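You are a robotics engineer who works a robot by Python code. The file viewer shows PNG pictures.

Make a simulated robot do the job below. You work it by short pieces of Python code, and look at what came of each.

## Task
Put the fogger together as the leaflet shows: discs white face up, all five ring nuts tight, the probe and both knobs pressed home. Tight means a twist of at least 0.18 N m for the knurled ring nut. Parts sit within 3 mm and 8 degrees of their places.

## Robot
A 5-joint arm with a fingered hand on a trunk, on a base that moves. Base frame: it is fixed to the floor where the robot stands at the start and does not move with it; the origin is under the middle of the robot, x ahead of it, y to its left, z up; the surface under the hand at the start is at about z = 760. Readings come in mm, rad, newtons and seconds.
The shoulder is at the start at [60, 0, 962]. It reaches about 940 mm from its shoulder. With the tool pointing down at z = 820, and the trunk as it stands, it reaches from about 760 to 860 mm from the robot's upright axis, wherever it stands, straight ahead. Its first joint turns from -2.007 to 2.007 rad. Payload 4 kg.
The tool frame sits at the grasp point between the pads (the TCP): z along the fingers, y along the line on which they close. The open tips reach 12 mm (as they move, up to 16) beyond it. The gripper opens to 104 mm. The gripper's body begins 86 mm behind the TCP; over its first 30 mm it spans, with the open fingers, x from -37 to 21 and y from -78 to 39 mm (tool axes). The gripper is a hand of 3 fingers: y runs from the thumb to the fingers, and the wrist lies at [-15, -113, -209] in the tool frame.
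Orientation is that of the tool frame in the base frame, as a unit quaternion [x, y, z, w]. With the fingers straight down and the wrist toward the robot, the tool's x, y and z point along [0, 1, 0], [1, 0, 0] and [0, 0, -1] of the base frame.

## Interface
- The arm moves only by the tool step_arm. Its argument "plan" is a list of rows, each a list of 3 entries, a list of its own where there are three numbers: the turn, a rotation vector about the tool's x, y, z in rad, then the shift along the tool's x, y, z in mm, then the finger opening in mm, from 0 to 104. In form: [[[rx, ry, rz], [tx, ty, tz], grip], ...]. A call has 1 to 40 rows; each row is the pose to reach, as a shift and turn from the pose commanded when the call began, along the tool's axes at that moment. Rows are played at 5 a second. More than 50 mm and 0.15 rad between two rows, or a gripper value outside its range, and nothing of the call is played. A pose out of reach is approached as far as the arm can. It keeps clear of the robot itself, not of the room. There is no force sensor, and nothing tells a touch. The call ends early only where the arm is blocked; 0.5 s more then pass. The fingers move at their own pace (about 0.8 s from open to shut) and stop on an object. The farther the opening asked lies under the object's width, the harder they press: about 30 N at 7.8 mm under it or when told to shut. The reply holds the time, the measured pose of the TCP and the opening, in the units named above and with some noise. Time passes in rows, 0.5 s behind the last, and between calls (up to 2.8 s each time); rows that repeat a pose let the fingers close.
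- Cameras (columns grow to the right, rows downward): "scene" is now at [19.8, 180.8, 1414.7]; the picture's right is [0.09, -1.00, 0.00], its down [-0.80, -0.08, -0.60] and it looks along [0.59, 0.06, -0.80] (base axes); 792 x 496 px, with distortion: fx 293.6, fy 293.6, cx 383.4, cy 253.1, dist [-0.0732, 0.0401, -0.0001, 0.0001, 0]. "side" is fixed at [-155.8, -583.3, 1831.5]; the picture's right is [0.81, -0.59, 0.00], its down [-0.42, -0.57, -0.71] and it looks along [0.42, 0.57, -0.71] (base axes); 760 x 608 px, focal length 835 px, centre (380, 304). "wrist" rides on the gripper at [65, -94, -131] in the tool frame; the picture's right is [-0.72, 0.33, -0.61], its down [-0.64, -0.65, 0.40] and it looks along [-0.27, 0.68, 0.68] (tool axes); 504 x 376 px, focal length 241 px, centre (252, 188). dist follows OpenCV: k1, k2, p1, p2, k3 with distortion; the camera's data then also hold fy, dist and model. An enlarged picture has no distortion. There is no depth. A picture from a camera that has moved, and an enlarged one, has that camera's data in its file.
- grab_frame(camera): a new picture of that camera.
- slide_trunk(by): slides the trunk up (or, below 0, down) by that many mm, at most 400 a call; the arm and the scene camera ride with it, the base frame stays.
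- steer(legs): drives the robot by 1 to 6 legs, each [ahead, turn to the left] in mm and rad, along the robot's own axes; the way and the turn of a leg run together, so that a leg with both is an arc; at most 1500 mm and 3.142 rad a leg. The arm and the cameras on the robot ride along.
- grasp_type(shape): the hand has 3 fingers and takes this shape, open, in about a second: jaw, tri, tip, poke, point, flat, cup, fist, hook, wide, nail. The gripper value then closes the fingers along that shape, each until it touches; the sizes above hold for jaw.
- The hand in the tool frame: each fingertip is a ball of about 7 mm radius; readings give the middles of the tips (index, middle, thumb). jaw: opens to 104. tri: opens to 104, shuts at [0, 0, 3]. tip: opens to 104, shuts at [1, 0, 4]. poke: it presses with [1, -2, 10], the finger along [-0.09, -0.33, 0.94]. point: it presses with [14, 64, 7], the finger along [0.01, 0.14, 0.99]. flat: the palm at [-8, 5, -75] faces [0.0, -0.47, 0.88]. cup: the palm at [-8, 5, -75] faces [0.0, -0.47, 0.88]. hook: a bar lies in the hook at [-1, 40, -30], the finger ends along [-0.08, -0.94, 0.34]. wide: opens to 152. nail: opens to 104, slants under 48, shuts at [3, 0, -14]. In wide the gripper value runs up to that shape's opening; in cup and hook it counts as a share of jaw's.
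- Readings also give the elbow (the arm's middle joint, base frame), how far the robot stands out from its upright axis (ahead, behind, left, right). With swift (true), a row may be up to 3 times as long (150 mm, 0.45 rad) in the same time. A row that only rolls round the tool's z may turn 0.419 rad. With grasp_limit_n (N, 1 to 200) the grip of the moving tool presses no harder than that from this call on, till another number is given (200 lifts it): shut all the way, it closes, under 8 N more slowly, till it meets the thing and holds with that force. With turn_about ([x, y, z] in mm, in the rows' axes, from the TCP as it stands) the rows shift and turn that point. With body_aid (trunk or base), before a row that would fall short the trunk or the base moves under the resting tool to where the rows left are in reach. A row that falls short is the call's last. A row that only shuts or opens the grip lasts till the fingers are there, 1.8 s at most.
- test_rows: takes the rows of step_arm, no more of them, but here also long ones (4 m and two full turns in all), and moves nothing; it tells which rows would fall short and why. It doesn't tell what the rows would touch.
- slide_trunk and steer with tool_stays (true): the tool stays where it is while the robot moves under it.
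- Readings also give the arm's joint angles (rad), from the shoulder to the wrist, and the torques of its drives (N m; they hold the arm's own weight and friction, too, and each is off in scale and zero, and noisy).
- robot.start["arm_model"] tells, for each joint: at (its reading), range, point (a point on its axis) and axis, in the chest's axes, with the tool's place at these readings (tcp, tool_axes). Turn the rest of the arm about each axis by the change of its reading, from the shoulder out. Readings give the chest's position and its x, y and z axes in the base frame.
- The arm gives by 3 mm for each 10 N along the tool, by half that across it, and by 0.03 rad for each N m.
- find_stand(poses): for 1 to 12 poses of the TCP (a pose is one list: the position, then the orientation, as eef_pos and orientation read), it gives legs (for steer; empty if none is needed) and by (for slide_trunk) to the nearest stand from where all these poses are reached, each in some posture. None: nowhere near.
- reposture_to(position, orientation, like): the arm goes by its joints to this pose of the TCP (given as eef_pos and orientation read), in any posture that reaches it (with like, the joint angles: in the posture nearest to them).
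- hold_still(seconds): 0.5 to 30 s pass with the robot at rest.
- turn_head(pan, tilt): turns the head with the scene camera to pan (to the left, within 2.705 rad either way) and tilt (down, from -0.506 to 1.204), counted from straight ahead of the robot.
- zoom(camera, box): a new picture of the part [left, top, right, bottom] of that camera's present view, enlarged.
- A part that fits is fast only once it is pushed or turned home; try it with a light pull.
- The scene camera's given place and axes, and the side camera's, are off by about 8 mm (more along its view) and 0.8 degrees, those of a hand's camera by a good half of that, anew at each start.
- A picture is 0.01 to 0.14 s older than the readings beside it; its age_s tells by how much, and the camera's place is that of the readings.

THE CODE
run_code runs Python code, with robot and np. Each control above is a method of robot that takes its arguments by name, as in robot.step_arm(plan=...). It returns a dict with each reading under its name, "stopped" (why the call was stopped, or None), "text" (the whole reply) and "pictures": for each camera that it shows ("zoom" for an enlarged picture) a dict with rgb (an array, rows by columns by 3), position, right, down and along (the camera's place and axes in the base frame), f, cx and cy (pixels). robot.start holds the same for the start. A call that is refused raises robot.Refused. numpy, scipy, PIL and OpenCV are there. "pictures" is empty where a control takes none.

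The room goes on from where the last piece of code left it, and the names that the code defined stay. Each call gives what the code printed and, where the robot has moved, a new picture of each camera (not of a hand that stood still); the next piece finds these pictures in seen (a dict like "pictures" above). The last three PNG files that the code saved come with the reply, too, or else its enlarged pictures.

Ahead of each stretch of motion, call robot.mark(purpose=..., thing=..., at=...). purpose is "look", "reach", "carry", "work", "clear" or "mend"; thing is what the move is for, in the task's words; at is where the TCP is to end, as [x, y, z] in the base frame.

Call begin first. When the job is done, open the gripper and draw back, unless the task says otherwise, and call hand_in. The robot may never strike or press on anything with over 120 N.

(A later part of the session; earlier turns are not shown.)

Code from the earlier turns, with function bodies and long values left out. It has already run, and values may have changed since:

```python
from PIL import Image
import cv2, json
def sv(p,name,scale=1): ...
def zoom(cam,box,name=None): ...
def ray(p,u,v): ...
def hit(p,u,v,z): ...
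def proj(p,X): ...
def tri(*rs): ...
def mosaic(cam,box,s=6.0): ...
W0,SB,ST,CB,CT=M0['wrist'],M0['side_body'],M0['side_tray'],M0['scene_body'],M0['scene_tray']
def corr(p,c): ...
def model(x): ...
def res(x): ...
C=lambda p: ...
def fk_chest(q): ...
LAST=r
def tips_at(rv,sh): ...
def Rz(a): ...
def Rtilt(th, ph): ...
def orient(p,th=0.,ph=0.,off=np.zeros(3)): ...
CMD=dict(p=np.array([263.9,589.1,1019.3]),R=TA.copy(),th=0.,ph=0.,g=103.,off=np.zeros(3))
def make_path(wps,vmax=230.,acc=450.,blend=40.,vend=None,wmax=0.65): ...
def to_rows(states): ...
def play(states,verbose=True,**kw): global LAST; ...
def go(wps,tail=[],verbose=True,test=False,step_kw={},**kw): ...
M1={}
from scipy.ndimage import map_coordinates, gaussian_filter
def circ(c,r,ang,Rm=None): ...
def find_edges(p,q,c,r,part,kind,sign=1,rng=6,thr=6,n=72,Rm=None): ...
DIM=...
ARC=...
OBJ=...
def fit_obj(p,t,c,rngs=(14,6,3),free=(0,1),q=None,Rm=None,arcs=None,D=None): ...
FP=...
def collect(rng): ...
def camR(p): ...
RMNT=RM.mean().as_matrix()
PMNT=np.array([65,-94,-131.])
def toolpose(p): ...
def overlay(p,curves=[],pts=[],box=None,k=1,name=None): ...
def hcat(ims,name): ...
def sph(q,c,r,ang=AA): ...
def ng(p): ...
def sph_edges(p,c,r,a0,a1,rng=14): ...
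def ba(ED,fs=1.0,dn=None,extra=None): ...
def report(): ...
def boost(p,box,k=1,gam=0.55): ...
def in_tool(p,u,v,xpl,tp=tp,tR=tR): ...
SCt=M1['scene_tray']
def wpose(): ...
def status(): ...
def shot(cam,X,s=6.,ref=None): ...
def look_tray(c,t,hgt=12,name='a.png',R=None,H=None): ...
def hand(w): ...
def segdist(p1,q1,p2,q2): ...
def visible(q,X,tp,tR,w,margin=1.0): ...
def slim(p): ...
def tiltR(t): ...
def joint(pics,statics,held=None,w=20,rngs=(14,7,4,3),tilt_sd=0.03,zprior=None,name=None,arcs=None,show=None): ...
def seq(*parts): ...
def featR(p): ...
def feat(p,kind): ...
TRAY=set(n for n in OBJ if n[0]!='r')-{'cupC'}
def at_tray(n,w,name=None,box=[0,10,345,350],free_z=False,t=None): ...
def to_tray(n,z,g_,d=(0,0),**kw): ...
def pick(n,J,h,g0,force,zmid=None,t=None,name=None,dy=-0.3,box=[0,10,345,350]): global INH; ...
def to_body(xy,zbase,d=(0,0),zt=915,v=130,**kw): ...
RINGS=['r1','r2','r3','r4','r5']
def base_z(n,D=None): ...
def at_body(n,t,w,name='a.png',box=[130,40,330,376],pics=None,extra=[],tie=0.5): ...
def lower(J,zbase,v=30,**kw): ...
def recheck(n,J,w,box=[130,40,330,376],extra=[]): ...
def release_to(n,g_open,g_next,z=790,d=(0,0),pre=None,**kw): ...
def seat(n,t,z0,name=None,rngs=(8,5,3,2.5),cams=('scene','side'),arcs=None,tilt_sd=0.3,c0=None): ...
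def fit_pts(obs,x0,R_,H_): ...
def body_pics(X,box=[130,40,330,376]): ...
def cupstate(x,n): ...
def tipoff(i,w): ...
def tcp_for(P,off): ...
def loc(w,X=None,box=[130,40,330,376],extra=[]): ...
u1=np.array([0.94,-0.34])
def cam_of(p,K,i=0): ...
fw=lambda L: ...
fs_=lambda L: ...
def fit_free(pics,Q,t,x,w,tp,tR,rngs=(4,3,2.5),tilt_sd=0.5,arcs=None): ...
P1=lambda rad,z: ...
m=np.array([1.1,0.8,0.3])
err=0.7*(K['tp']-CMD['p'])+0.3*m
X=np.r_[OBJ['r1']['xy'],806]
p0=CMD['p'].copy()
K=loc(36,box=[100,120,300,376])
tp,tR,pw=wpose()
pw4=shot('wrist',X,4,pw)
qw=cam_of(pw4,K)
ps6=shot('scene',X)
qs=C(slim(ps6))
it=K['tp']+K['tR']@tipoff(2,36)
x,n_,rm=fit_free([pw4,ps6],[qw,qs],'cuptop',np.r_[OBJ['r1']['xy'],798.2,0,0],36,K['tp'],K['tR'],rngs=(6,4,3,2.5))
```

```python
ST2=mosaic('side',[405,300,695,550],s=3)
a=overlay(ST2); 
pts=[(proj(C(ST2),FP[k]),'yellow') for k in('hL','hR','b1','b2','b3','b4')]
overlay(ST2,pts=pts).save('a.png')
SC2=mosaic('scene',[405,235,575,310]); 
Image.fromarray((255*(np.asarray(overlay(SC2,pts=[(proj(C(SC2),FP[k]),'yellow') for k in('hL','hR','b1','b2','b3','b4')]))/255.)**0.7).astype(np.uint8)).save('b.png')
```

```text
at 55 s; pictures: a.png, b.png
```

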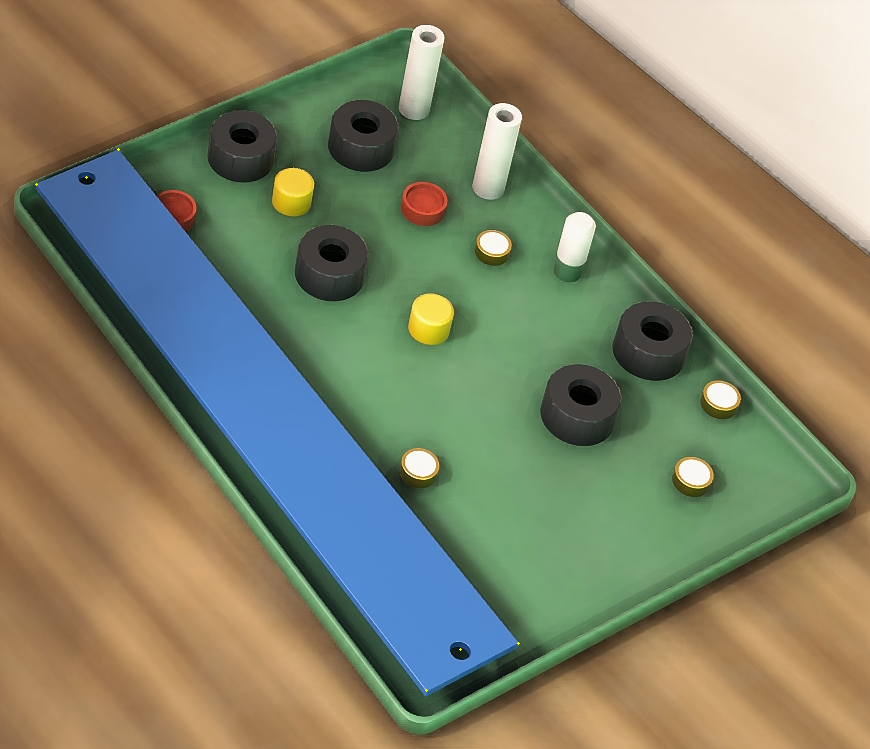

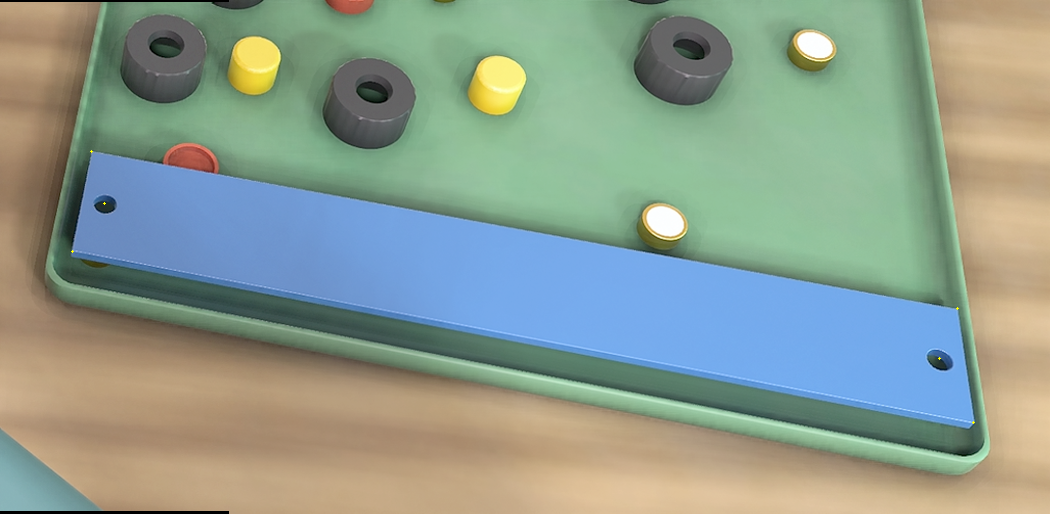

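```python
OBJ['probe']=dict(t='probe',xy=np.array([646.,-72.5])); OBJ['dE']=dict(t='disc',xy=np.array([453.6,122.6]))
print(tri(ray(C(ST),1161,440),ray(C(M1['scene_tray']),527,152),ray(C(M1['wrist']),1027,510)),tri(ray(C(ST),1135,542),ray(C(M1['wrist']),957,575)))
SIZES=dict(cup=(12.25,10),disc=(10,8.5),nut=(19,19),knob=(11,18),tube=(9,60),probe=(8.5,45))
BAR=dict(c=(FP['hL']+FP['hR'])/2,yaw=np.arctan2(*(FP['hL']-FP['hR'])[[1,0]]))
BODYSTATE={n:(15,11) for n in RINGS}
POST={'L':np.array([329.4,717.9]),'R':np.array([359.9,379.3])}; SOCK=np.array([394.4,521.9])
def env(skip=()):
    cyl=[(n,OBJ[n]['xy'],SIZES[OBJ[n]['t']][0],DIM['floor']+SIZES[OBJ[n]['t']][1]) for n in list(TRAY) if n not in skip]
    cyl+=[(n,OBJ[n]['xy'],BODYSTATE[n][0],DIM['top']+BODYSTATE[n][1]) for n in RINGS if n not in skip]
    cyl+=[(k,POST[k],POSTR[k],874.5) for k in POST if k not in skip]+[('sock',SOCK,8,SOCKTOP)]
    box=[] if 'bar' in skip or BAR is None else [('bar',BAR['c'][:2],BAR['yaw'],180,27,BAR['c'][2])]
    ty=np.radians(82.6); u=np.array([np.cos(ty),np.sin(ty)]); v=np.array([u[1],-u[0]]); tc=np.array([538.5,-59.5])
    box+=[('rimF',tc-v*133,ty,192,1.5,775),('rimB',tc+v*133,ty,192,1.5,775),('rimL',tc+u*191,ty,1.5,134,775),('rimR',tc-u*191,ty,1.5,134,775)]
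    return cyl,box
POSTR={'L':3.6,'R':3.6}; SOCKTOP=811.5
TRAY|={'probe','dE'}
def spheres(w,caps=None):
    S=[]
    for i,(a,b,r) in enumerate(caps or hand(w)):
        n=int(np.linalg.norm(b-a)/3)+1
        for t in np.linspace(0,1,n+1): S.append(np.r_[a+(b-a)*t,r,i])
    return np.array(S)
def clearance(p,R,w,skip=(),caps=None,top=3):
    S=spheres(w,caps); P=p+S[:,:3]@R.T; cyl,box=env(skip); out=[]
    for n,xy,r,zt in cyl:
        dr=np.linalg.norm(P[:,:2]-xy,axis=1)-r; dz=P[:,2]-zt
        d=np.hypot(np.maximum(dr,0),np.maximum(dz,0))+np.minimum(np.maximum(dr,dz),0)-S[:,3]; k=d.argmin(); out.append((round(float(d[k]),1),n,int(S[k,4])))
    for n,c,yaw,a,b,zt in box:
        L=(P[:,:2]-c)@np.array([[np.cos(yaw),-np.sin(yaw)],[np.sin(yaw),np.cos(yaw)]]); D=np.c_[np.abs(L)-[a,b],P[:,2]-zt]
        d=np.linalg.norm(np.maximum(D,0),axis=1)+np.minimum(D.max(1),0)-S[:,3]; k=d.argmin(); out.append((round(float(d[k]),1),n,int(S[k,4])))
    return sorted(out)[:top]
def scan(n,w,h,phs=(-30,-20,-10,0,10,20,30),xy=None,z0=None,skip=(),th=0):
    xy=OBJ[n]['xy'] if xy is None else xy; z0=(DIM['top'] if n in RINGS else DIM['floor']) if z0 is None else z0; s=f'{n} w{w}: '
    for ph in phs:
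        P=np.r_[xy,z0+h-3.6]; off=np.array([0,0,3.6]); R=orient(P,np.radians(th),np.radians(ph),off); c=clearance(P-R@off,R,w,skip=(n,)+tuple(skip))[0]; s+=f'{ph}:{c[0]} {c[1]}#{c[2]} | '
    print(s)
for n in ['cupB','cupA']: scan(n,33,12,skip=('bar',) if n=='cupA' else ())
for n in ['dA','dB','dC','dD','dE']: scan(n,29,11,skip=('bar','cupA') if n=='dE' else ('cupB',))
for n in ['nA','nB','nC','nD','nE']: scan(n,47,16,skip=('cupA','cupB','dA','dB','dC','dD'))
for n in ['r1','r4','r5']: scan(n,32,16)
for n,(u,v) in dict(fr=(200,556),fr2=(800,682),l1=(75,370),l2=(110,200)).items():
    P=hit(C(SCt),u,v,775)[:2]-[538.5,-59.5]; ty=np.radians(82.6); print(n,P@[np.cos(ty),np.sin(ty)],P@[np.sin(ty),-np.cos(ty)])
```

```text
(array([645.107, -72.16 , 805.231]), [np.float64(0.8120122388557157), np.float64(0.1605942236520485), np.float64(0.8094845472814945)]) (array([644.211, -73.604, 767.262]), [np.float64(1.0552680900487064), np.float64(1.0552680900486908)])
cupB w33: -30:5.6 tB#1 | -20:-1.1 tB#3 | -10:-14.9 tB#3 | 0:-9.2 tB#3 | 10:-4.7 tB#14 | 20:7.8 tB#14 | 30:4.7 nB#1 | 
cupA w33: -30:15.7 dE#6 | -20:13.0 nA#1 | -10:7.7 nA#1 | 0:6.1 nA#2 | 10:7.9 nA#1 | 20:13.2 nA#1 | 30:15.9 rimL#1 | 
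dA w29: -30:-11.2 probe#3 | -20:-12.4 probe#3 | -10:-12.5 probe#14 | 0:0.1 probe#14 | 10:-1.3 tB#4 | 20:-12.8 tB#3 | 30:-9.5 tB#3 | 
dB w29: -30:-6.9 bar#6 | -20:-6.7 bar#6 | -10:-7.7 bar#6 | 0:-8.0 bar#6 | 10:-8.6 bar#6 | 20:-8.4 bar#6 | 30:-9.3 bar#6 | 
dC w29: -30:-7.6 rimB#0 | -20:-5.2 rimB#0 | -10:-2.9 rimB#0 | 0:-1.4 rimB#0 | 10:-1.1 rimB#0 | 20:-1.9 rimB#0 | 30:-3.1 rimB#0 | 
dD w29: -30:11.9 rimR#14 | -20:15.6 nD#7 | -10:18.4 nD#7 | 0:21.9 nD#7 | 10:14.8 dC#1 | 20:10.6 dC#1 | 30:9.9 dC#1 | 
dE w29: -30:-7.6 rimF#6 | -20:-7.9 rimF#6 | -10:-7.6 rimF#6 | 0:-6.1 rimF#6 | 10:-3.9 rimF#6 | 20:-6.2 rimL#0 | 30:-7.6 rimL#0 | 
nA w47: -30:8.6 kA#14 | -20:10.8 nB#1 | -10:14.1 nB#1 | 0:16.8 rimL#0 | 10:9.6 rimL#0 | 20:4.2 rimL#0 | 30:0.7 rimL#0 | 
nB w47: -30:8.9 nA#6 | -20:5.4 tA#1 | -10:-6.2 tA#3 | 0:-12.8 tA#4 | 10:-4.0 tA#14 | 20:3.8 tA#14 | 30:7.8 kA#7 | 
nC w47: -30:10.3 kB#14 | -20:15.9 kB#14 | -10:18.8 bar#7 | 0:19.7 bar#7 | 10:19.1 bar#7 | 20:11.1 kA#1 | 30:4.0 kA#1 | 
nD w47: -30:26.7 nE#0 | -20:21.6 nE#0 | -10:13.9 nE#1 | 0:6.6 nE#1 | 10:3.6 nE#0 | 20:4.4 nE#0 | 30:7.0 nE#0 | 
nE w47: -30:-5.2 rimB#0 | -20:-5.1 rimB#0 | -10:-2.9 rimB#0 | 0:-1.3 rimB#0 | 10:-1.4 rimB#0 | 20:-2.9 rimB#0 | 30:-4.9 rimB#0 | 
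r1 w32: -30:23.6 r2#7 | -20:22.9 r2#7 | -10:17.6 L#1 | 0:3.1 L#3 | 10:-8.2 L#4 | 20:-0.8 L#3 | 30:5.3 L#14 | 
r4 w32: -30:12.3 R#18 | -20:16.6 sock#0 | -10:15.4 sock#1 | 0:17.4 sock#1 | 10:15.6 r3#1 | 20:14.2 r3#1 | 30:13.6 r5#6 | 
r5 w32: -30:2.5 R#11 | -20:8.4 R#10 | -10:9.1 R#10 | 0:10.8 R#10 | 10:9.9 R#7 | 20:6.5 R#7 | 30:4.2 R#7 | 
fr 123.34369513048779 -132.20216871066583
fr2 -117.04162263070234 -137.46952109837488
l1 190.79144985908292 -46.140107366282834
l2 191.22112339995996 61.689956327576304
at 55 s; pictures: none, as the robot has not moved
```

```python
def trayedge(p):
    a=p['rgb'].astype(float); m=((a[...,1]>a[...,0]+4)&(a[...,1]>a[...,2]+4)).astype(np.uint8)
    m=cv2.morphologyEx(m,cv2.MORPH_OPEN,np.ones((3,3)))
    n,lab,st,_=cv2.connectedComponentsWithStats(m); m=(lab==1+st[1:,4].argmax()).astype(np.uint8)
    hull=cv2.convexHull(np.argwhere(m)[:,::-1].astype(np.int32))[:,0]+0.5
    return hull
SC3=mosaic('scene',[405,190,575,310])
ty=np.radians(82.2); uu=np.array([np.cos(ty),np.sin(ty)]); vv=np.array([uu[1],-uu[0]]); tc=np.array([538.5,-59.5])
for z in (772,775,778):
    for p in (ST,SC3):
        H_=np.array([hit(C(p),u,v,z)[:2] for u,v in trayedge(p)])-tc; a,b=H_@uu,H_@vv
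        print(z,p['cam'],'left',np.round([a[b>80].max(),a[b<-80].max()],1),'back',np.round([b[a>130].max(),b[a<-130].max()],1))
for p in (ST,SC3):
    H_=np.array([hit(C(p),u,v,761.5)[:2] for u,v in trayedge(p)])-tc; a,b=H_@uu,H_@vv
    print(p['cam'],'right',np.round([a[b>80].min(),a[b<-80].min()],1),'front',np.round([b[a>130].min(),b[a<-130].min()],1))
for n in ['dA','dB','dC','dD','dE','nE','nA','cupA']: print(n,np.round([(OBJ[n]['xy']-tc)@uu,(OBJ[n]['xy']-tc)@vv],1))
# disc size
for p,ns in [(ST,['dA','dB','dC','dD']),(M1['wrist'],['dA','dB'])]:
    q=C(p)
    for n in ns:
        c=np.r_[OBJ[n]['xy'],DIM['floor']]
        a=p['rgb'].astype(np.float32); p['_rg']=gaussian_filter((a[...,0]-a[...,1])/(a[...,0]+a[...,1]+10)*400,0.8)
        e=find_edges(p,q,c+[0,0,8.45],9.6,'far','rg',1,6,15); e2=find_edges(p,q,c,9.6,'near','rg',1,6,15)
        rr=[np.median([np.linalg.norm(hit(q,u,v,z)[:2]-c[:2]) for u,v in E['E']]) for E,z in((e,c[2]+8.45),(e2,c[2]))]
        print(p['cam'],n,np.round(rr,2),end='; ')
```

```text
772 side left [193.4 191.7] back [144.8 144.5]
772 scene left [191.  189.6] back [149.7 145.4]
775 side left [191.2 189.8] back [142.7 142.3]
775 scene left [190.8 189.5] back [146.4 142.2]
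778 side left [188.9 187.5] back [140.5 140.1]
778 scene left [190.7 189.3] back [143.2 139. ]
side right [-187.6 -189.3] front [-138.1 -136.5]
scene right [-196.3 -197.8] front [-138.1 -136.3]
dA [31.1 78.7]
dB [-68.5 -44.2]
dC [-108.1  119.4]
dD [-138.7   74.6]
dE [ 168.9 -108.8]
nE [-63.7 109.9]
nA [156.5  -4.1]
cupA [136.2 -62.4]
side dA [9.64 9.07]; side dB [9.51 9.22]; side dC [9.57 9.08]; side dD [9.54 9.15]; wrist dA [9.7  9.07]; wrist dB [9.59 9.21];
at 55 s; pictures: 349_zoom.png, 350_zoom.png, 351_zoom.png
```

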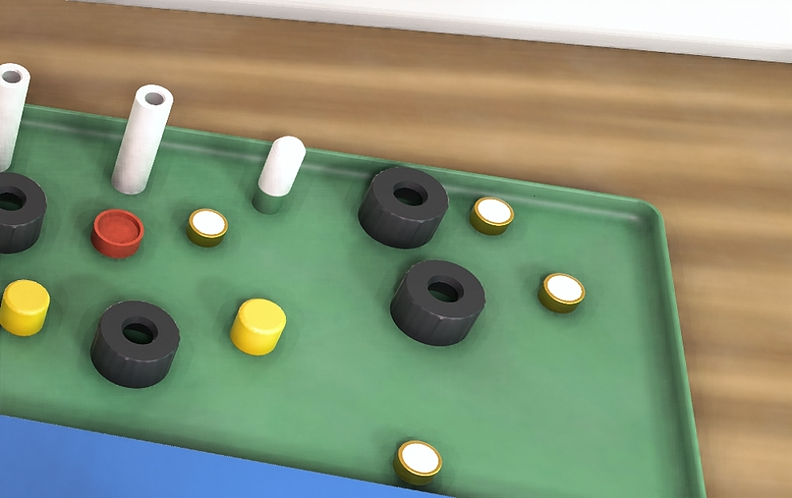

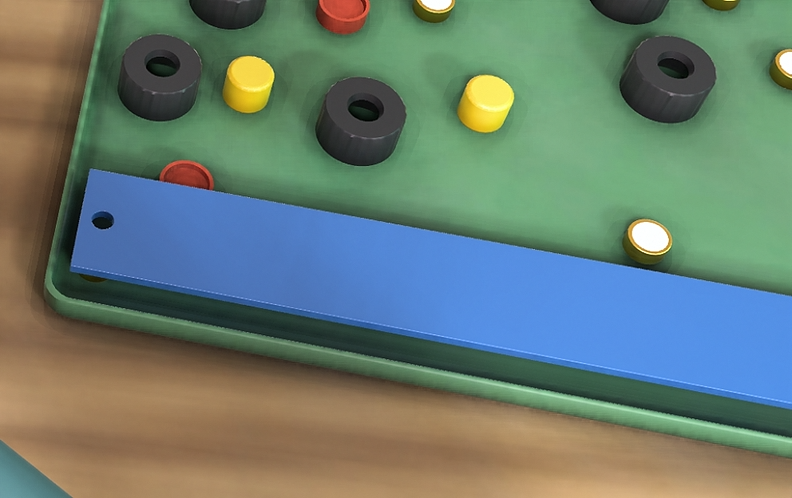

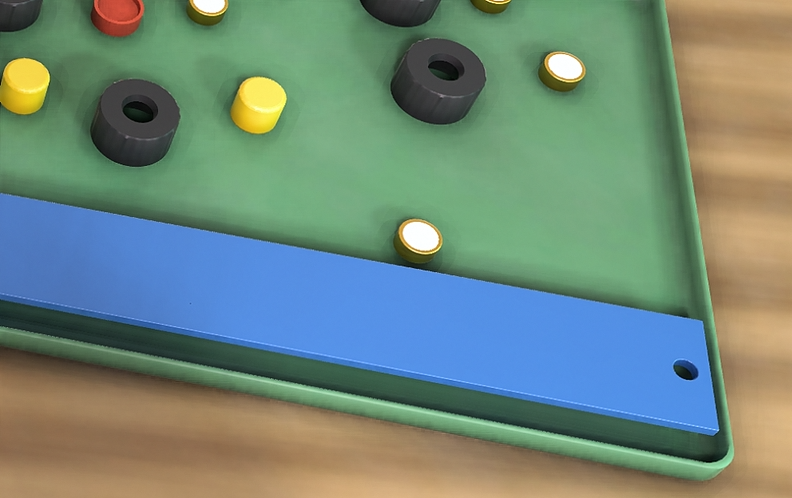

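```python
DIM['discR']=9.55; SIZES['disc']=(9.55,8.3); OBJ['probe']['xy']=np.array([644.8,-72.6])
def env(skip=()):
    cyl=[(n,OBJ[n]['xy'],SIZES[OBJ[n]['t']][0],DIM['floor']+SIZES[OBJ[n]['t']][1]) for n in list(TRAY) if n not in skip]
    cyl+=[(n,OBJ[n]['xy'],BODYSTATE[n][0],DIM['top']+BODYSTATE[n][1]) for n in RINGS if n not in skip]
    cyl+=[(k,POST[k],POSTR[k],874.5) for k in POST if k not in skip]+[('sock',SOCK,8,SOCKTOP)]
    box=[] if 'bar' in skip or BAR is None else [('bar',BAR['c'][:2],BAR['yaw'],180,27,BAR['c'][2])]
    ty=np.radians(82.0); u=np.array([np.cos(ty),np.sin(ty)]); v=np.array([u[1],-u[0]]); tc=np.array([538.5,-59.5])
    box+=[('rimF',tc-v*135.6,ty,190,1.7,775.3),('rimB',tc+v*140.6,ty,190,1.7,775.3),('rimL',tc+u*188.5+v*2.5,ty,1.7,139,775.3),('rimR',tc-u*188.5+v*2.5,ty,1.7,139,775.3)]
    return cyl,box
PIN=np.array([0.2,-0.3,3.6])
def path_clear(states,skip=(),top=3,sub=3):
    s0=np.r_[CMD['p'],CMD['th'],CMD['ph'],CMD['g']]; S=np.vstack([s0,states]); best={}
    for a,b in zip(S[:-1],S[1:]):
        for t in np.arange(1,sub+1)/sub:
            s=a+(b-a)*t
            for d,n,k in clearance(s[:3],orient(s[:3],s[3],s[4]),max(s[5],WHELD),skip,top=4):
                if d<best.get(n,(99,))[0]: best[n]=(d,n,k)
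    return sorted(best.values())[:top]
WHELD=0
def grasp_tcp(xy,h,ph=0.,th=0.,z0=None):
    P=np.r_[xy,(DIM['floor'] if z0 is None else z0)+h-3.6]; return P-orient(P,th,ph,PIN)@PIN
def reach_wps(n,h,w,ph=0.,up=3.,xy=None,zt=875,frombody=True):
    e=grasp_tcp(OBJ[n]['xy'] if xy is None else xy,h+up,ph)-MEANERR; p0=CMD['p']
    first=[dict(p=[p0[0],p0[1],max(915,p0[2]+20)],b=40),dict(p=[420,330,920],b=90,ph=0.5*(ph+CMD['ph']))] if frombody else [dict(p=[p0[0],p0[1],zt],b=30)]
    return first+[dict(p=[e[0],e[1],zt],b=35,g=w,ph=ph),dict(p=e+[0,0,20],v=150,b=5),dict(p=e,v=60)]
MEANERR=np.array([0.5,0.6,0.5])
def at_tray(n,w,name=None,box=[0,10,345,350],free_z=False,t=None,rngs=(10,5,3,3)):
    c=np.r_[OBJ[n]['xy'],DIM['floor']]; t=t or OBJ[n]['t']
    pics=[mosaic('wrist',box,s=3),shot('side',c+[0,0,8]),shot('scene',c+[0,0,8])]
    oth=[k for k in TRAY if k not in(n,'probe')+HIDDEN]
    return joint(pics,dict(wrist=oth,scene=[],side=[]),held=(t,c),w=w,rngs=rngs,zprior=None if free_z else (DIM['floor'],0.2),tilt_sd=0.03 if free_z else 0.003,name=name)
HIDDEN=('cupA','dE')
for ph in (20,23,26): scan('cupB',33,12,phs=(ph,))
ph=np.radians(23); wps=reach_wps('cupB',12,33,ph); st=make_path(wps); print(len(st),path_clear(st,skip=('cupB','r1')))
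robot.mark(purpose='reach',thing='red cup',at=grasp_tcp(OBJ['cupB']['xy'],12,ph).tolist())
if path_clear(st,skip=('cupB','r1'))[0][0]>5:
    play(st); J=at_tray('cupB',33,'a.png')
```

```text
cupB w33: 20:7.8 tB#14 | 
cupB w33: 23:9.3 nB#1 | 
cupB w33: 26:7.2 nB#1 | 
25 [(10.2, 'nB', 1), (11.0, 'tB', 14), (13.5, 'nC', 7)]
n=25 t=60.5 cmd=[611.469   6.537 778.684] err=[ 0.631  1.363 -1.484] rot=[0.002 0.001 0.   ] w=34.4 tips=[0.4, 24.5, 3.8],[1.2, -24.8, 2.9] tq=[1.31, -15.36, 2.65, -5.37, 0.06, -1.06, 0.1] chest=961.7
  fit {'wr:nA': (46, 0.23), 'wr:dA': (30, 1.18), 'wr:nE': (4, 1.62), 'wr:kA': (67, 0.23), 'wr:tB': (25, 0.38), 'wr:nB': (53, 0.16), 'wr:nC': (65, 0.77), 'wr:H': (56, 0.21), 'si:H': (45, 0.17)}
  true TCP [612.763   8.387 777.404] - cmd [ 1.294  1.85  -1.28 ] rot [-0.002  0.003 -0.001]
  held [612.149   5.789 764.639] +- [0.17  0.105 0.134] tilt [0.    0.001] +- [0.003 0.003] in tool [ 3.129 -1.817 12.529]
at 60 s; pictures: scene, wrist, side, a.png
```

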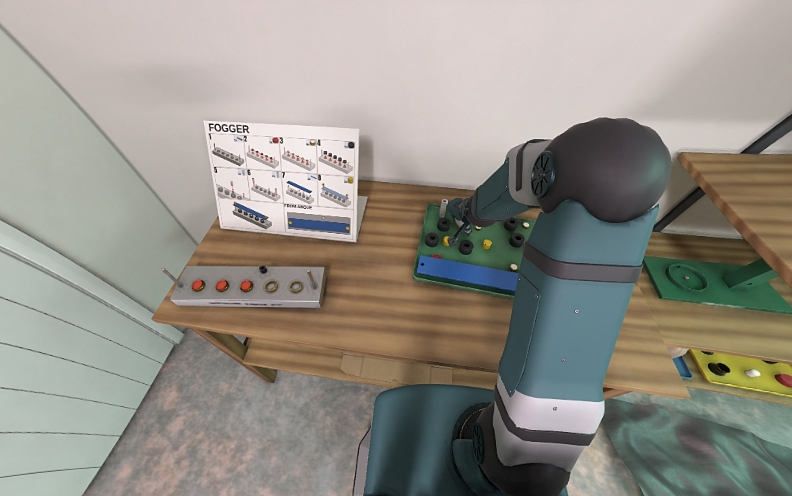

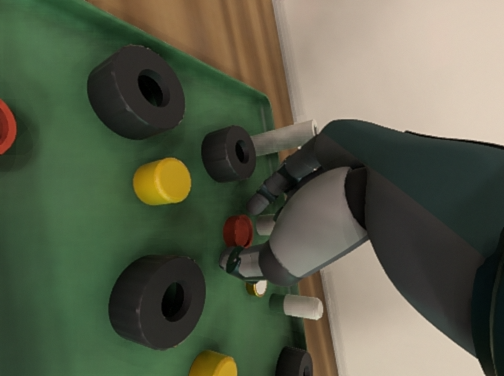

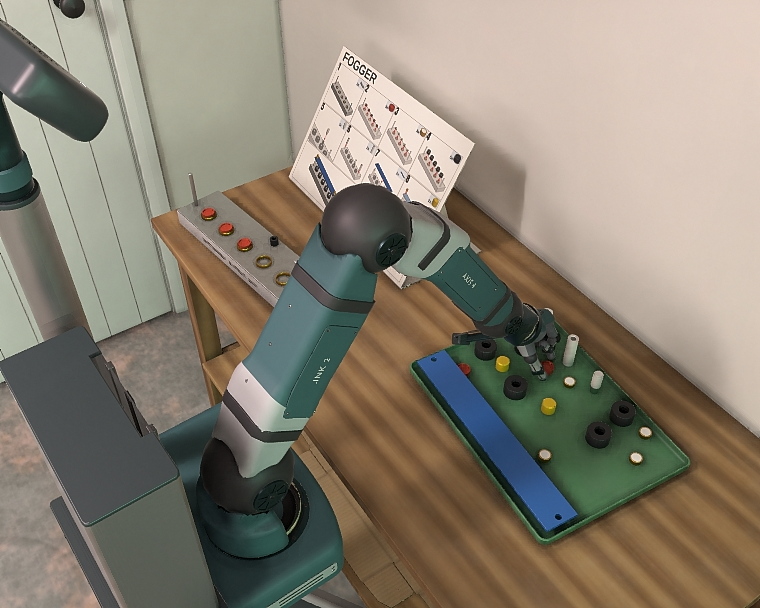

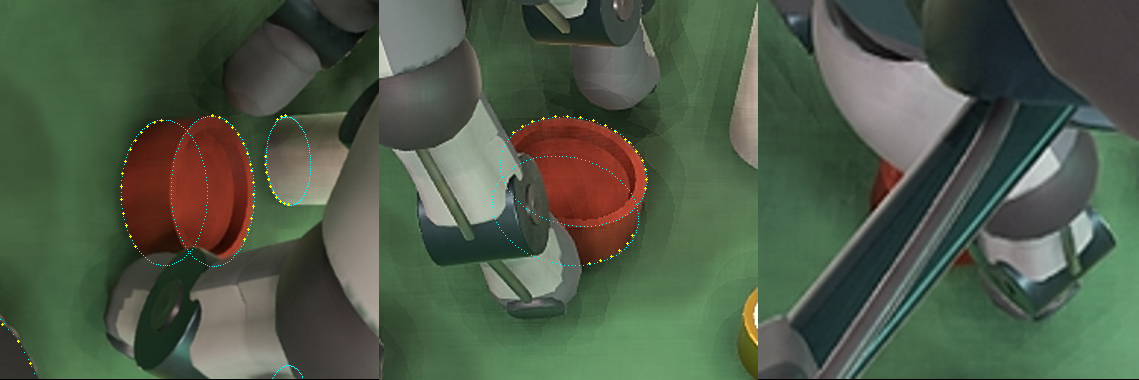

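```python
def state(p,g=None): return np.r_[p,CMD['th'],CMD['ph'],CMD['g'] if g is None else g]
def aim(J,d,k=0.2):
    """command that shifts the true TCP by d, allowing for the drift back of the arm's error"""
    return CMD['p']+d+k*((J['tp']-CMD['p'])-MEANERR)
def pick(n,J,h,force,t=None,name=None,box=[0,10,345,350],gclose=0):
    c=J['c']; R=J['tR']; tgt=np.r_[c[:2],DIM['floor']+h-3.6]-R@PIN; p=aim(J,tgt-J['tp'])
    play(np.array([state(p),state(p,gclose)]),grasp_limit_n=force)
    return inhand(n,t,name,box)
def inhand(n,t=None,name=None,box=[0,10,345,350]):
    global INH
    Jh=at_tray(n,max(LAST['width'],10),name,free_z=True,t=t,box=box)
    INH=(Jh['tR'].T@(Jh['c']-Jh['tp']),Jh['tR'].T@tiltR(Jh['tilt']))
    y=Jh['tR'][:,1]; xh=np.cross([0,0,1],y); d=Jh['c']-(Jh['tp']+Jh['tR']@PIN)
    Jh['lat']=d@xh; Jh['h']=-d[2]+3.6; print(f"  grip: lateral {Jh['lat']:.2f} h {Jh['h']:.2f}")
    return Jh
def carry_wps(xy,zbase,zt=915,up=45):
    p0=CMD['p']; R=orient(np.r_[xy,zbase],CMD['th'],CMD['ph'],INH[0]); e=np.r_[xy,zbase]-R@INH[0]-MEANERR
    return [dict(p=[p0[0],p0[1],max(870,zt-45)],v=150,b=up),dict(p=[420,330,zt+10],b=90),dict(p=[e[0],e[1],zt],b=35),dict(p=e+[0,0,15],v=150,b=5),dict(p=e,v=50)],e
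Jh=pick('cupB',J,12.0,6)
assert 15<LAST['width']<27 and abs(Jh['lat'])<1.8 and Jh['h']<12.9
TRAY.discard('cupB')
wps,e=carry_wps(OBJ['r4']['xy'],807.0,up=25); WHELD=21; st=make_path(wps); pc=path_clear(st,skip=('r4',)); print(pc); WHELD=0
assert pc[0][0]>4
robot.mark(purpose='carry',thing='red cup',at=[float(e[0]),float(e[1]),813.5])
play(st)
ARC['cuph']=ARC['cupall']
J=at_body('r4','cuph',21,tie=0.6,box=[110,0,330,376])
```

```text
n=2 t=61.7 cmd=[610.684   5.391 777.112] err=[ 0.716  1.509 -1.012] rot=[0.002 0.    0.001] w=18.9 tips=[0.1, 17.0, 3.9],[0.1, -18.2, 2.4] tq=[0.91, -13.95, 3.0, -5.99, 0.06, -0.79, 0.15] chest=961.7
  fit {'wr:nA': (47, 0.21), 'wr:dA': (35, 0.82), 'wr:nE': (3, 1.53), 'wr:kA': (68, 0.28), 'wr:tB': (19, 0.44), 'wr:nB': (53, 0.18), 'wr:kB': (7, 0.19), 'wr:nC': (66, 0.91), 'wr:H': (41, 0.24), 'si:H': (31, 0.28)}
  true TCP [611.975   6.838 776.935] - cmd [ 1.291  1.447 -0.177] rot [-0.004  0.001 -0.001]
  held [612.477   5.895 764.877] +- [0.246 0.13  0.185] tilt [0.007 0.009] +- [0.017 0.013] in tool [ 3.715 -0.053 11.521]
  grip: lateral 0.15 h 12.26
[(10.4, 'tB', 14), (12.0, 'nB', 1), (16.3, 'nC', 7)]
n=22 t=66.6 cmd=[348.577 486.344 818.557] err=[-0.377  0.356  0.043] rot=[ 0.005  0.001 -0.003] w=17.9 tips=[0.1, 17.0, 3.9],[0.1, -18.2, 2.4] tq=[0.96, -15.05, 3.37, -6.27, -0.01, -0.96, 0.31] chest=961.7
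  fit {'wr:r1': (35, 0.09), 'wr:r2': (35, 0.11), 'wr:r3': (35, 0.08), 'wr:r4': (33, 0.15), 'wr:r5': (72, 0.34), 'wr:H': (66, 0.27), 'sc:r1': (15, 0.1), 'sc:r2': (35, 0.05), 'sc:r3': (17, 0.1), 'sc:r5': (34, 0.12)}
  true TCP [349.009 487.086 819.024] - cmd [0.432 0.743 0.467] rot [ 0.003 -0.001 -0.006]
  held [351.634 488.379 805.373] +- [0.929 0.842 0.857] tilt [-0.014 -0.009] +- [0.015 0.016] in tool [ 2.975  1.466 13.561]
  by the grasp [350.097 486.927 806.968] target [350.156 486.844] => shift [-0.556 -0.664] base z 806.33
at 67 s; pictures: scene, wrist, side, a.png
```

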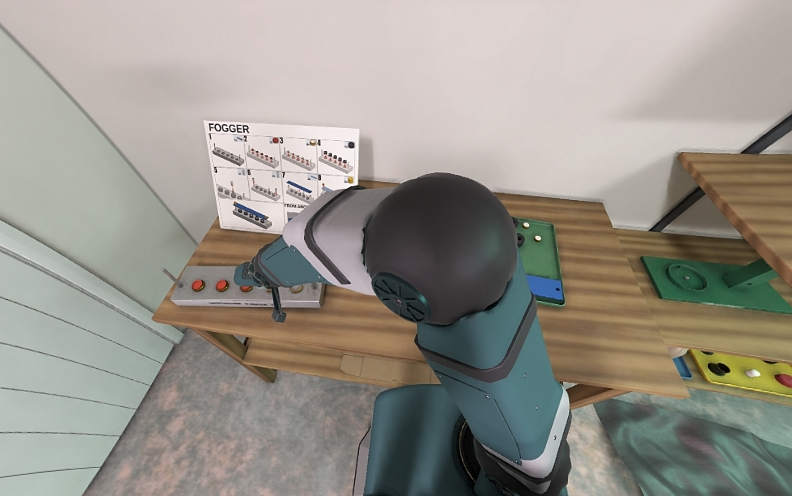

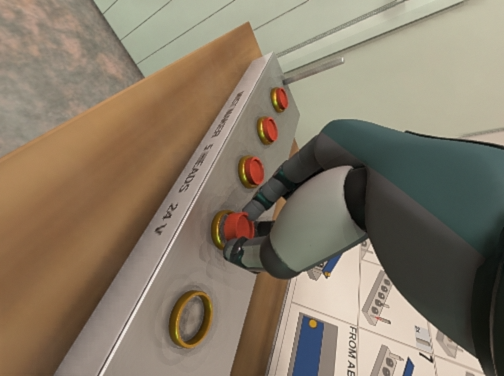

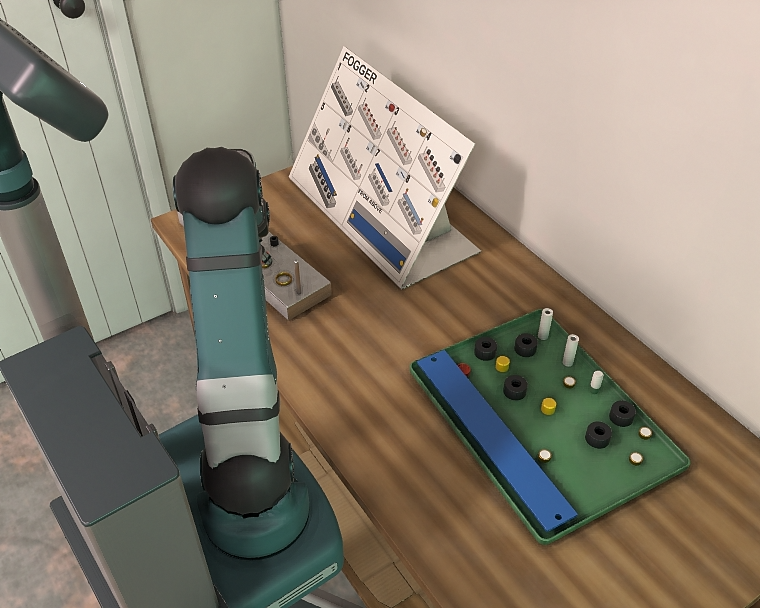

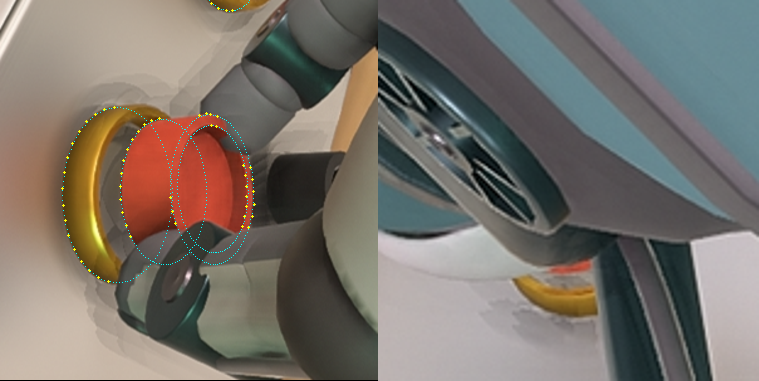

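```python
def refine(J,n,xy=None):
    o=J['Q'][0]['position']; d=J['c']+[0,0,5]-o; d/=np.linalg.norm(d); c2=J['tp']+J['tR']@INH[0]
    c=J['c']+d*((c2-J['c'])@d)*0.8; J['cc']=c; J['d']=(OBJ[n]['xy'] if xy is None else xy)-c[:2]; J['z']=c[2]
    print('  base at',c,'=> shift',J['d'],'slip',J['tR'].T@(c-c2),'tilt',np.degrees(J['tilt'])); return J
def step(J,z,rows=1,k=0.2,g=None):
    p=aim(J,np.r_[J['d'],z-J['z']],k); p0=CMD['p']
    S=[state(p,g)] if rows==1 else [state(np.r_[p[:2],p0[2]+(p[2]-p0[2])*(i+1)/rows],g) for i in range(rows)]
    return play(np.array(S))
def body_fit(n,t,w,name=None,box=[110,0,330,376],xy=None,extra=[],tilt_sd=0.05):
    tp,tR,pw=wpose(); c=tp+tR@INH[0]; pics=[mosaic('wrist',box,s=3.5),shot('scene',c+[0,0,5])]
    K=joint(pics[:1],dict(wrist=RINGS+extra),w=w,rngs=(12,6,3)); c=K['tp']+K['tR']@INH[0]
    pics[0]=dict(pics[0]); R=K['tR']@RMNT; pics[0]['position']=K['tp']+K['tR']@PMNT; pics[0]['right'],pics[0]['down'],pics[0]['along']=R.T
    J=joint(pics,dict(wrist=RINGS+extra,scene=RINGS+extra),held=(t,c),w=w,rngs=(7,4,3),name=name,tilt_sd=tilt_sd)
    return refine(J,n,xy)
refine(J,'r4')
step(J,800.8,rows=2)
K=body_fit('r4','cuptop',21,'a.png')
```

```text
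base at [350.295 487.294 806.598] => shift [-0.139 -0.45 ] slip [-0.025  0.376  0.411] tilt [-0.809 -0.527]
n=2 t=67.5 cmd=[348.424 485.922 812.752] err=[-0.124  1.478  0.048] rot=[ 0.005  0.001 -0.003] w=18.1 tips=[1.7, 15.9, 4.1],[0.1, -18.2, 2.4] tq=[1.02, -14.27, 2.87, -6.38, 0.11, -0.94, 0.28] chest=961.7
  fit {'wr:r1': (35, 0.09), 'wr:r2': (35, 0.11), 'wr:r3': (33, 0.07), 'wr:r4': (29, 0.1), 'wr:r5': (72, 0.32)}
  true TCP [349.894 487.532 814.401] - cmd [1.47  1.61  1.649] rot [ 0.002 -0.003 -0.005]
  fit {'wr:r1': (35, 0.09), 'wr:r2': (35, 0.11), 'wr:r3': (33, 0.09), 'wr:r4': (29, 0.12), 'wr:r5': (72, 0.31), 'wr:H': (54, 0.23), 'sc:r1': (13, 0.07), 'sc:r2': (35, 0.06), 'sc:r3': (17, 0.09), 'sc:r5': (34, 0.12)}
  true TCP [349.917 487.543 814.384] - cmd [1.493 1.62  1.631] rot [ 0.002 -0.002 -0.005]
  held [350.689 486.973 802.085] +- [2.575 2.328 2.24 ] tilt [-0.031 -0.009] +- [0.015 0.02 ] in tool [ 4.102 -0.487 11.623]
  base at [350.834 487.09  801.953] => shift [-0.678 -0.246] slip [ 0.31  -0.311  0.279] tilt [-1.769 -0.495]
at 67 s; pictures: scene, wrist, side, a.png
```

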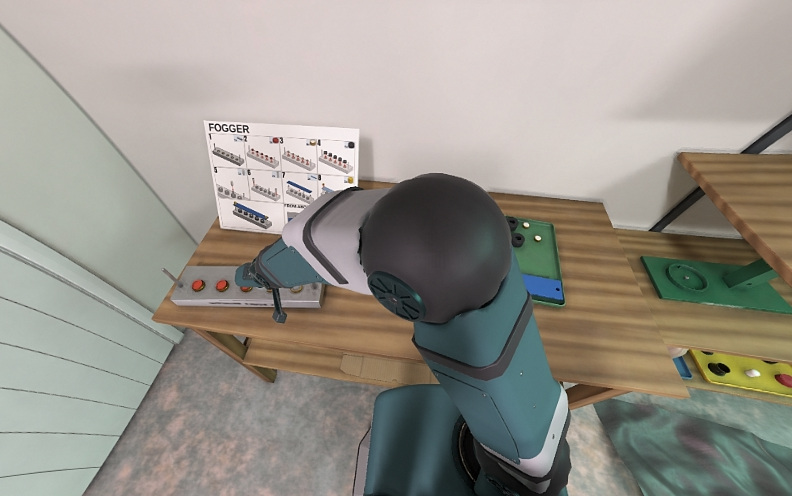

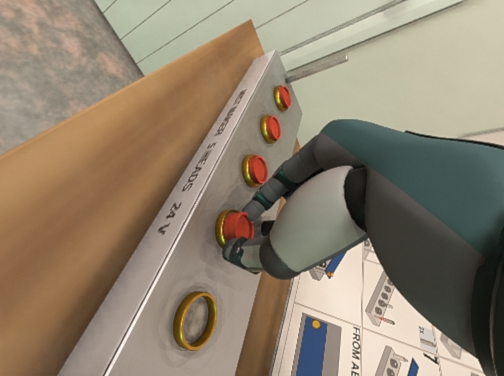

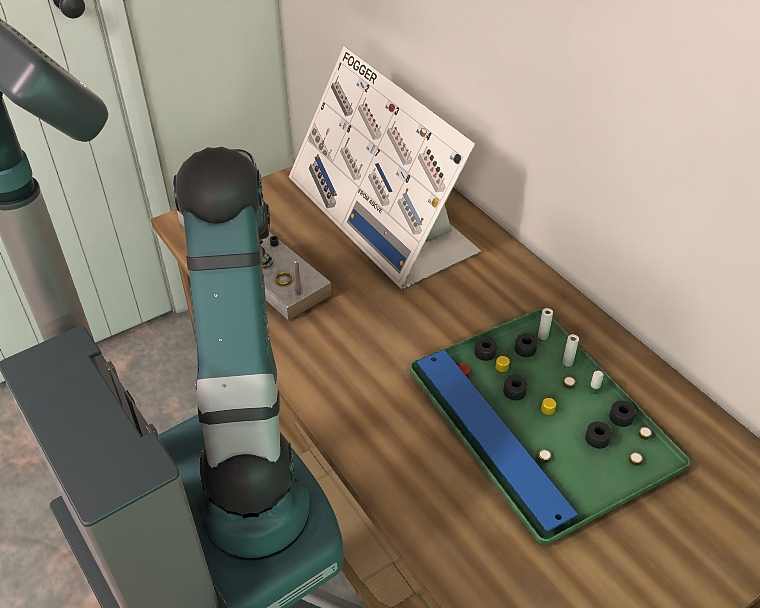

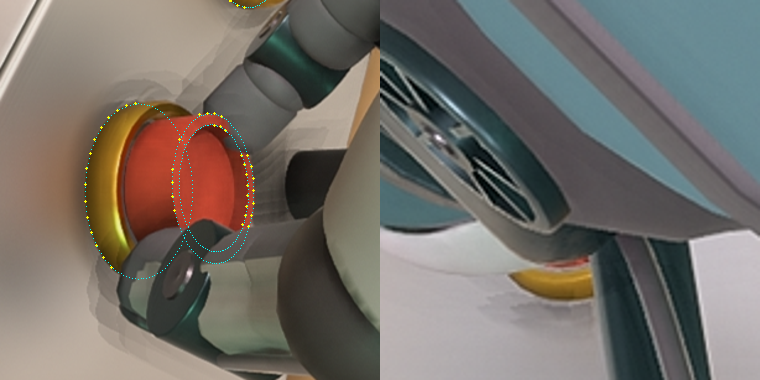

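```python
p=aim(K,np.r_[K['d']*0.8,-1.6],0.1)
play(np.array([state(p)]))
robot.mark(purpose='clear',thing='red cup',at=(p+[0,0,30]).tolist())
play(seq([23,33]),verbose=False)
OBJ['r4']['t']='ringf'
bc=BAR['c']; 
def yaw_of(R): return np.arctan2(R[1,1],R[0,1])
def ph_for(P,yaw,th=0.):
    from scipy.optimize import brentq
    return brentq(lambda f: yaw_of(orient(P,th,f,PIN))-yaw,-1.0,1.0)
P=np.r_[bc[:2],782.8]; ph=ph_for(P,BAR['yaw']-np.pi/2); print(bc,np.degrees(BAR['yaw']),np.degrees(ph))
e=P-orient(P,0,ph,PIN)@PIN-MEANERR; p0=CMD['p']
wps=[dict(p=[p0[0],p0[1],915],b=30),dict(p=[430,330,920],b=80,ph=0.2,g=45),dict(p=[e[0]+15,e[1]+20,860],b=35,g=68,ph=ph),dict(p=e+[0,0,25],v=150,b=10),dict(p=e+[0,0,1],v=60)]
st=make_path(wps); pc=path_clear(st,skip=('r4',)); print(pc); tr=robot.test_rows(plan=to_rows(st)[0])['text']; print(tr)
if pc[0][0]>3 and tr.startswith('every'):
    robot.mark(purpose='reach',thing='blue bar',at=e.tolist())
    play(st)
    for n in RINGS[:4]: seat(n,'cuptop',798,cams=('scene','side') if n in('r1','r2') else ('scene',),tilt_sd=0.1)
```

```text
n=1 t=67.9 cmd=[347.981 485.828 811.266] err=[ 0.419 -0.428  1.734] rot=[ 0.005  0.001 -0.003] w=18.1 tips=[1.7, 15.9, 4.1],[0.1, -18.2, 2.4] tq=[1.22, -14.6, 2.95, -6.31, 0.0, -0.89, 0.18] chest=961.7
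[440.647 -46.387 784.908] 82.60462136293529 1.2145198713829897
[(1.7, 'rimF', 6), (6.8, 'bar', 0), (13.8, 'r5', 6)]
every row is in reach
fingertips at the last pose, as now bent (base frame): [[464.0, -50.0, 782.0], [435.0, -54.0, 835.0], [417.0, -44.0, 784.0]]
at 69 s; pictures: scene, wrist, side
```

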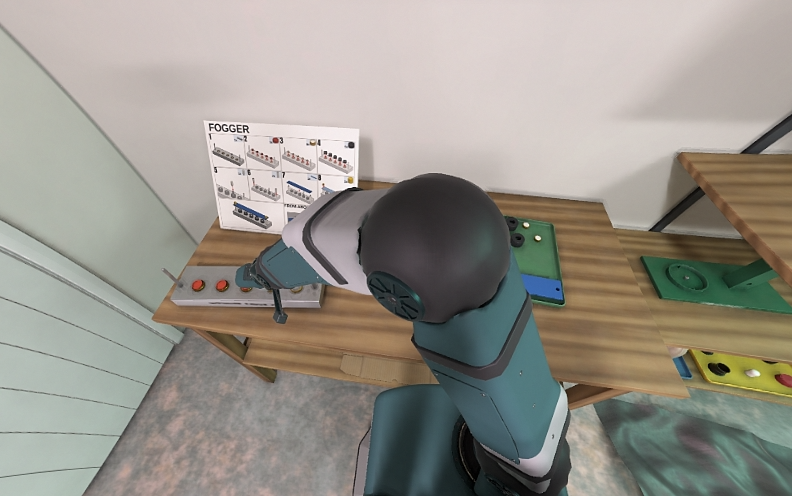

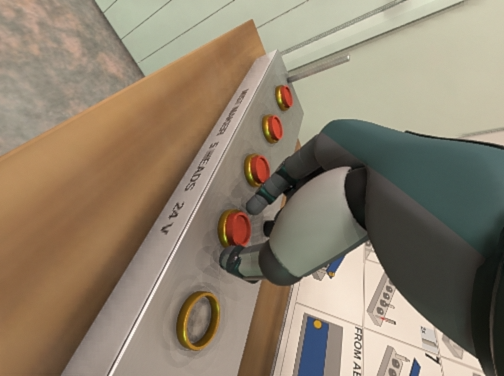

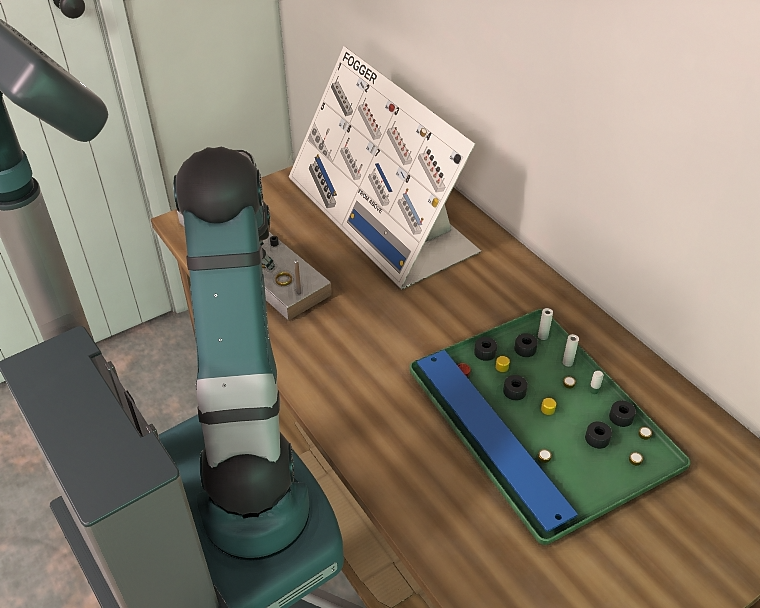

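```python
PINJ=np.array([-1.2,-0.3,3.4])
e=P-orient(P,0,ph,PINJ)@PINJ-MEANERR; p0=CMD['p']
robot.mark(purpose='reach',thing='blue bar',at=e.tolist())
go([dict(p=[p0[0],p0[1],915],b=30),dict(p=[430,330,920],b=80,ph=0.2,g=50),dict(p=[e[0]+5,e[1]+30,860],b=40,g=90,ph=ph),dict(p=e+[0,0,45],g=100)])
r=robot.grasp_type(shape='jaw'); CMD['g']=103.; print(r['fingertips'],r['width'])
go([dict(p=e+[0,0,22],g=68,b=5),dict(p=e+[0,0,4],g=67,v=60)],vmax=100)
print(LAST['fingertips'])
for n in RINGS[:4]: seat(n,'cuptop',798,cams=('scene','side') if n in('r1','r2') else ('scene',),tilt_sd=0.1)
def tray_loc(w,box=[0,0,345,376],skip=()):
    return joint([mosaic('wrist',box,s=3)],dict(wrist=[k for k in TRAY if k not in('probe',)+HIDDEN+skip]),w=w,rngs=(12,6,3))
K=tray_loc(67)
```

```text
n=18 t=73.5 cmd=[440.604 -45.763 830.674] err=[-2.104  1.263 -0.074] rot=[-0.004  0.002  0.002] w=93.1 tips=[-0.1, 55.2, 2.2],[-0.4, -57.2, 1.6] tq=[1.46, -7.01, 3.26, -5.94, -0.03, -0.98, 0.2] chest=961.7
[[5.8, 58.0, 3.6], [-11.0, 52.6, 4.4], [-0.6, -58.6, 1.6]] 97.7
n=4 t=75.7 cmd=[440.604 -45.763 789.674] err=[ 0.096 -0.537  0.526] rot=[-0.003  0.     0.002] w=67.8 tips=[6.3, 40.8, 3.4],[0.3, -40.3, 2.9] tq=[0.72, -8.3, 2.99, -5.58, -0.05, -1.0, 0.17] chest=961.7
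[[6.3, 40.8, 3.4], [-11.6, 41.0, 4.4], [0.3, -40.3, 2.9]]
  r1 cuptop: off [-0.301  0.271] base z 797.73 tilt [ 0.393 -0.129] deg, res 0.22
  r2 cuptop: off [-0.132  0.055] base z 797.85 tilt [ 0.155 -0.467] deg, res 0.23
  r3 cuptop: off [-5.757 -6.733] base z 808.68 tilt [-0.94   0.354] deg, res 0.18
  r4 cuptop: off [-8.628 -8.332] base z 812.68 tilt [-1.513  0.433] deg, res 0.21
  fit {'wr:nA': (57, 0.23), 'wr:dA': (72, 0.24), 'wr:tA': (9, 1.96), 'wr:kA': (68, 0.4), 'wr:tB': (27, 0.6), 'wr:nB': (67, 0.33), 'wr:kB': (57, 0.45), 'wr:nC': (72, 0.32)}
  true TCP [442.61  -44.81  789.318] - cmd [ 2.006  0.953 -0.355] rot [-0.004  0.002 -0.002]
at 76 s; pictures: scene, wrist, side, 435_zoom.png, 436_zoom.png, 437_zoom.png
```

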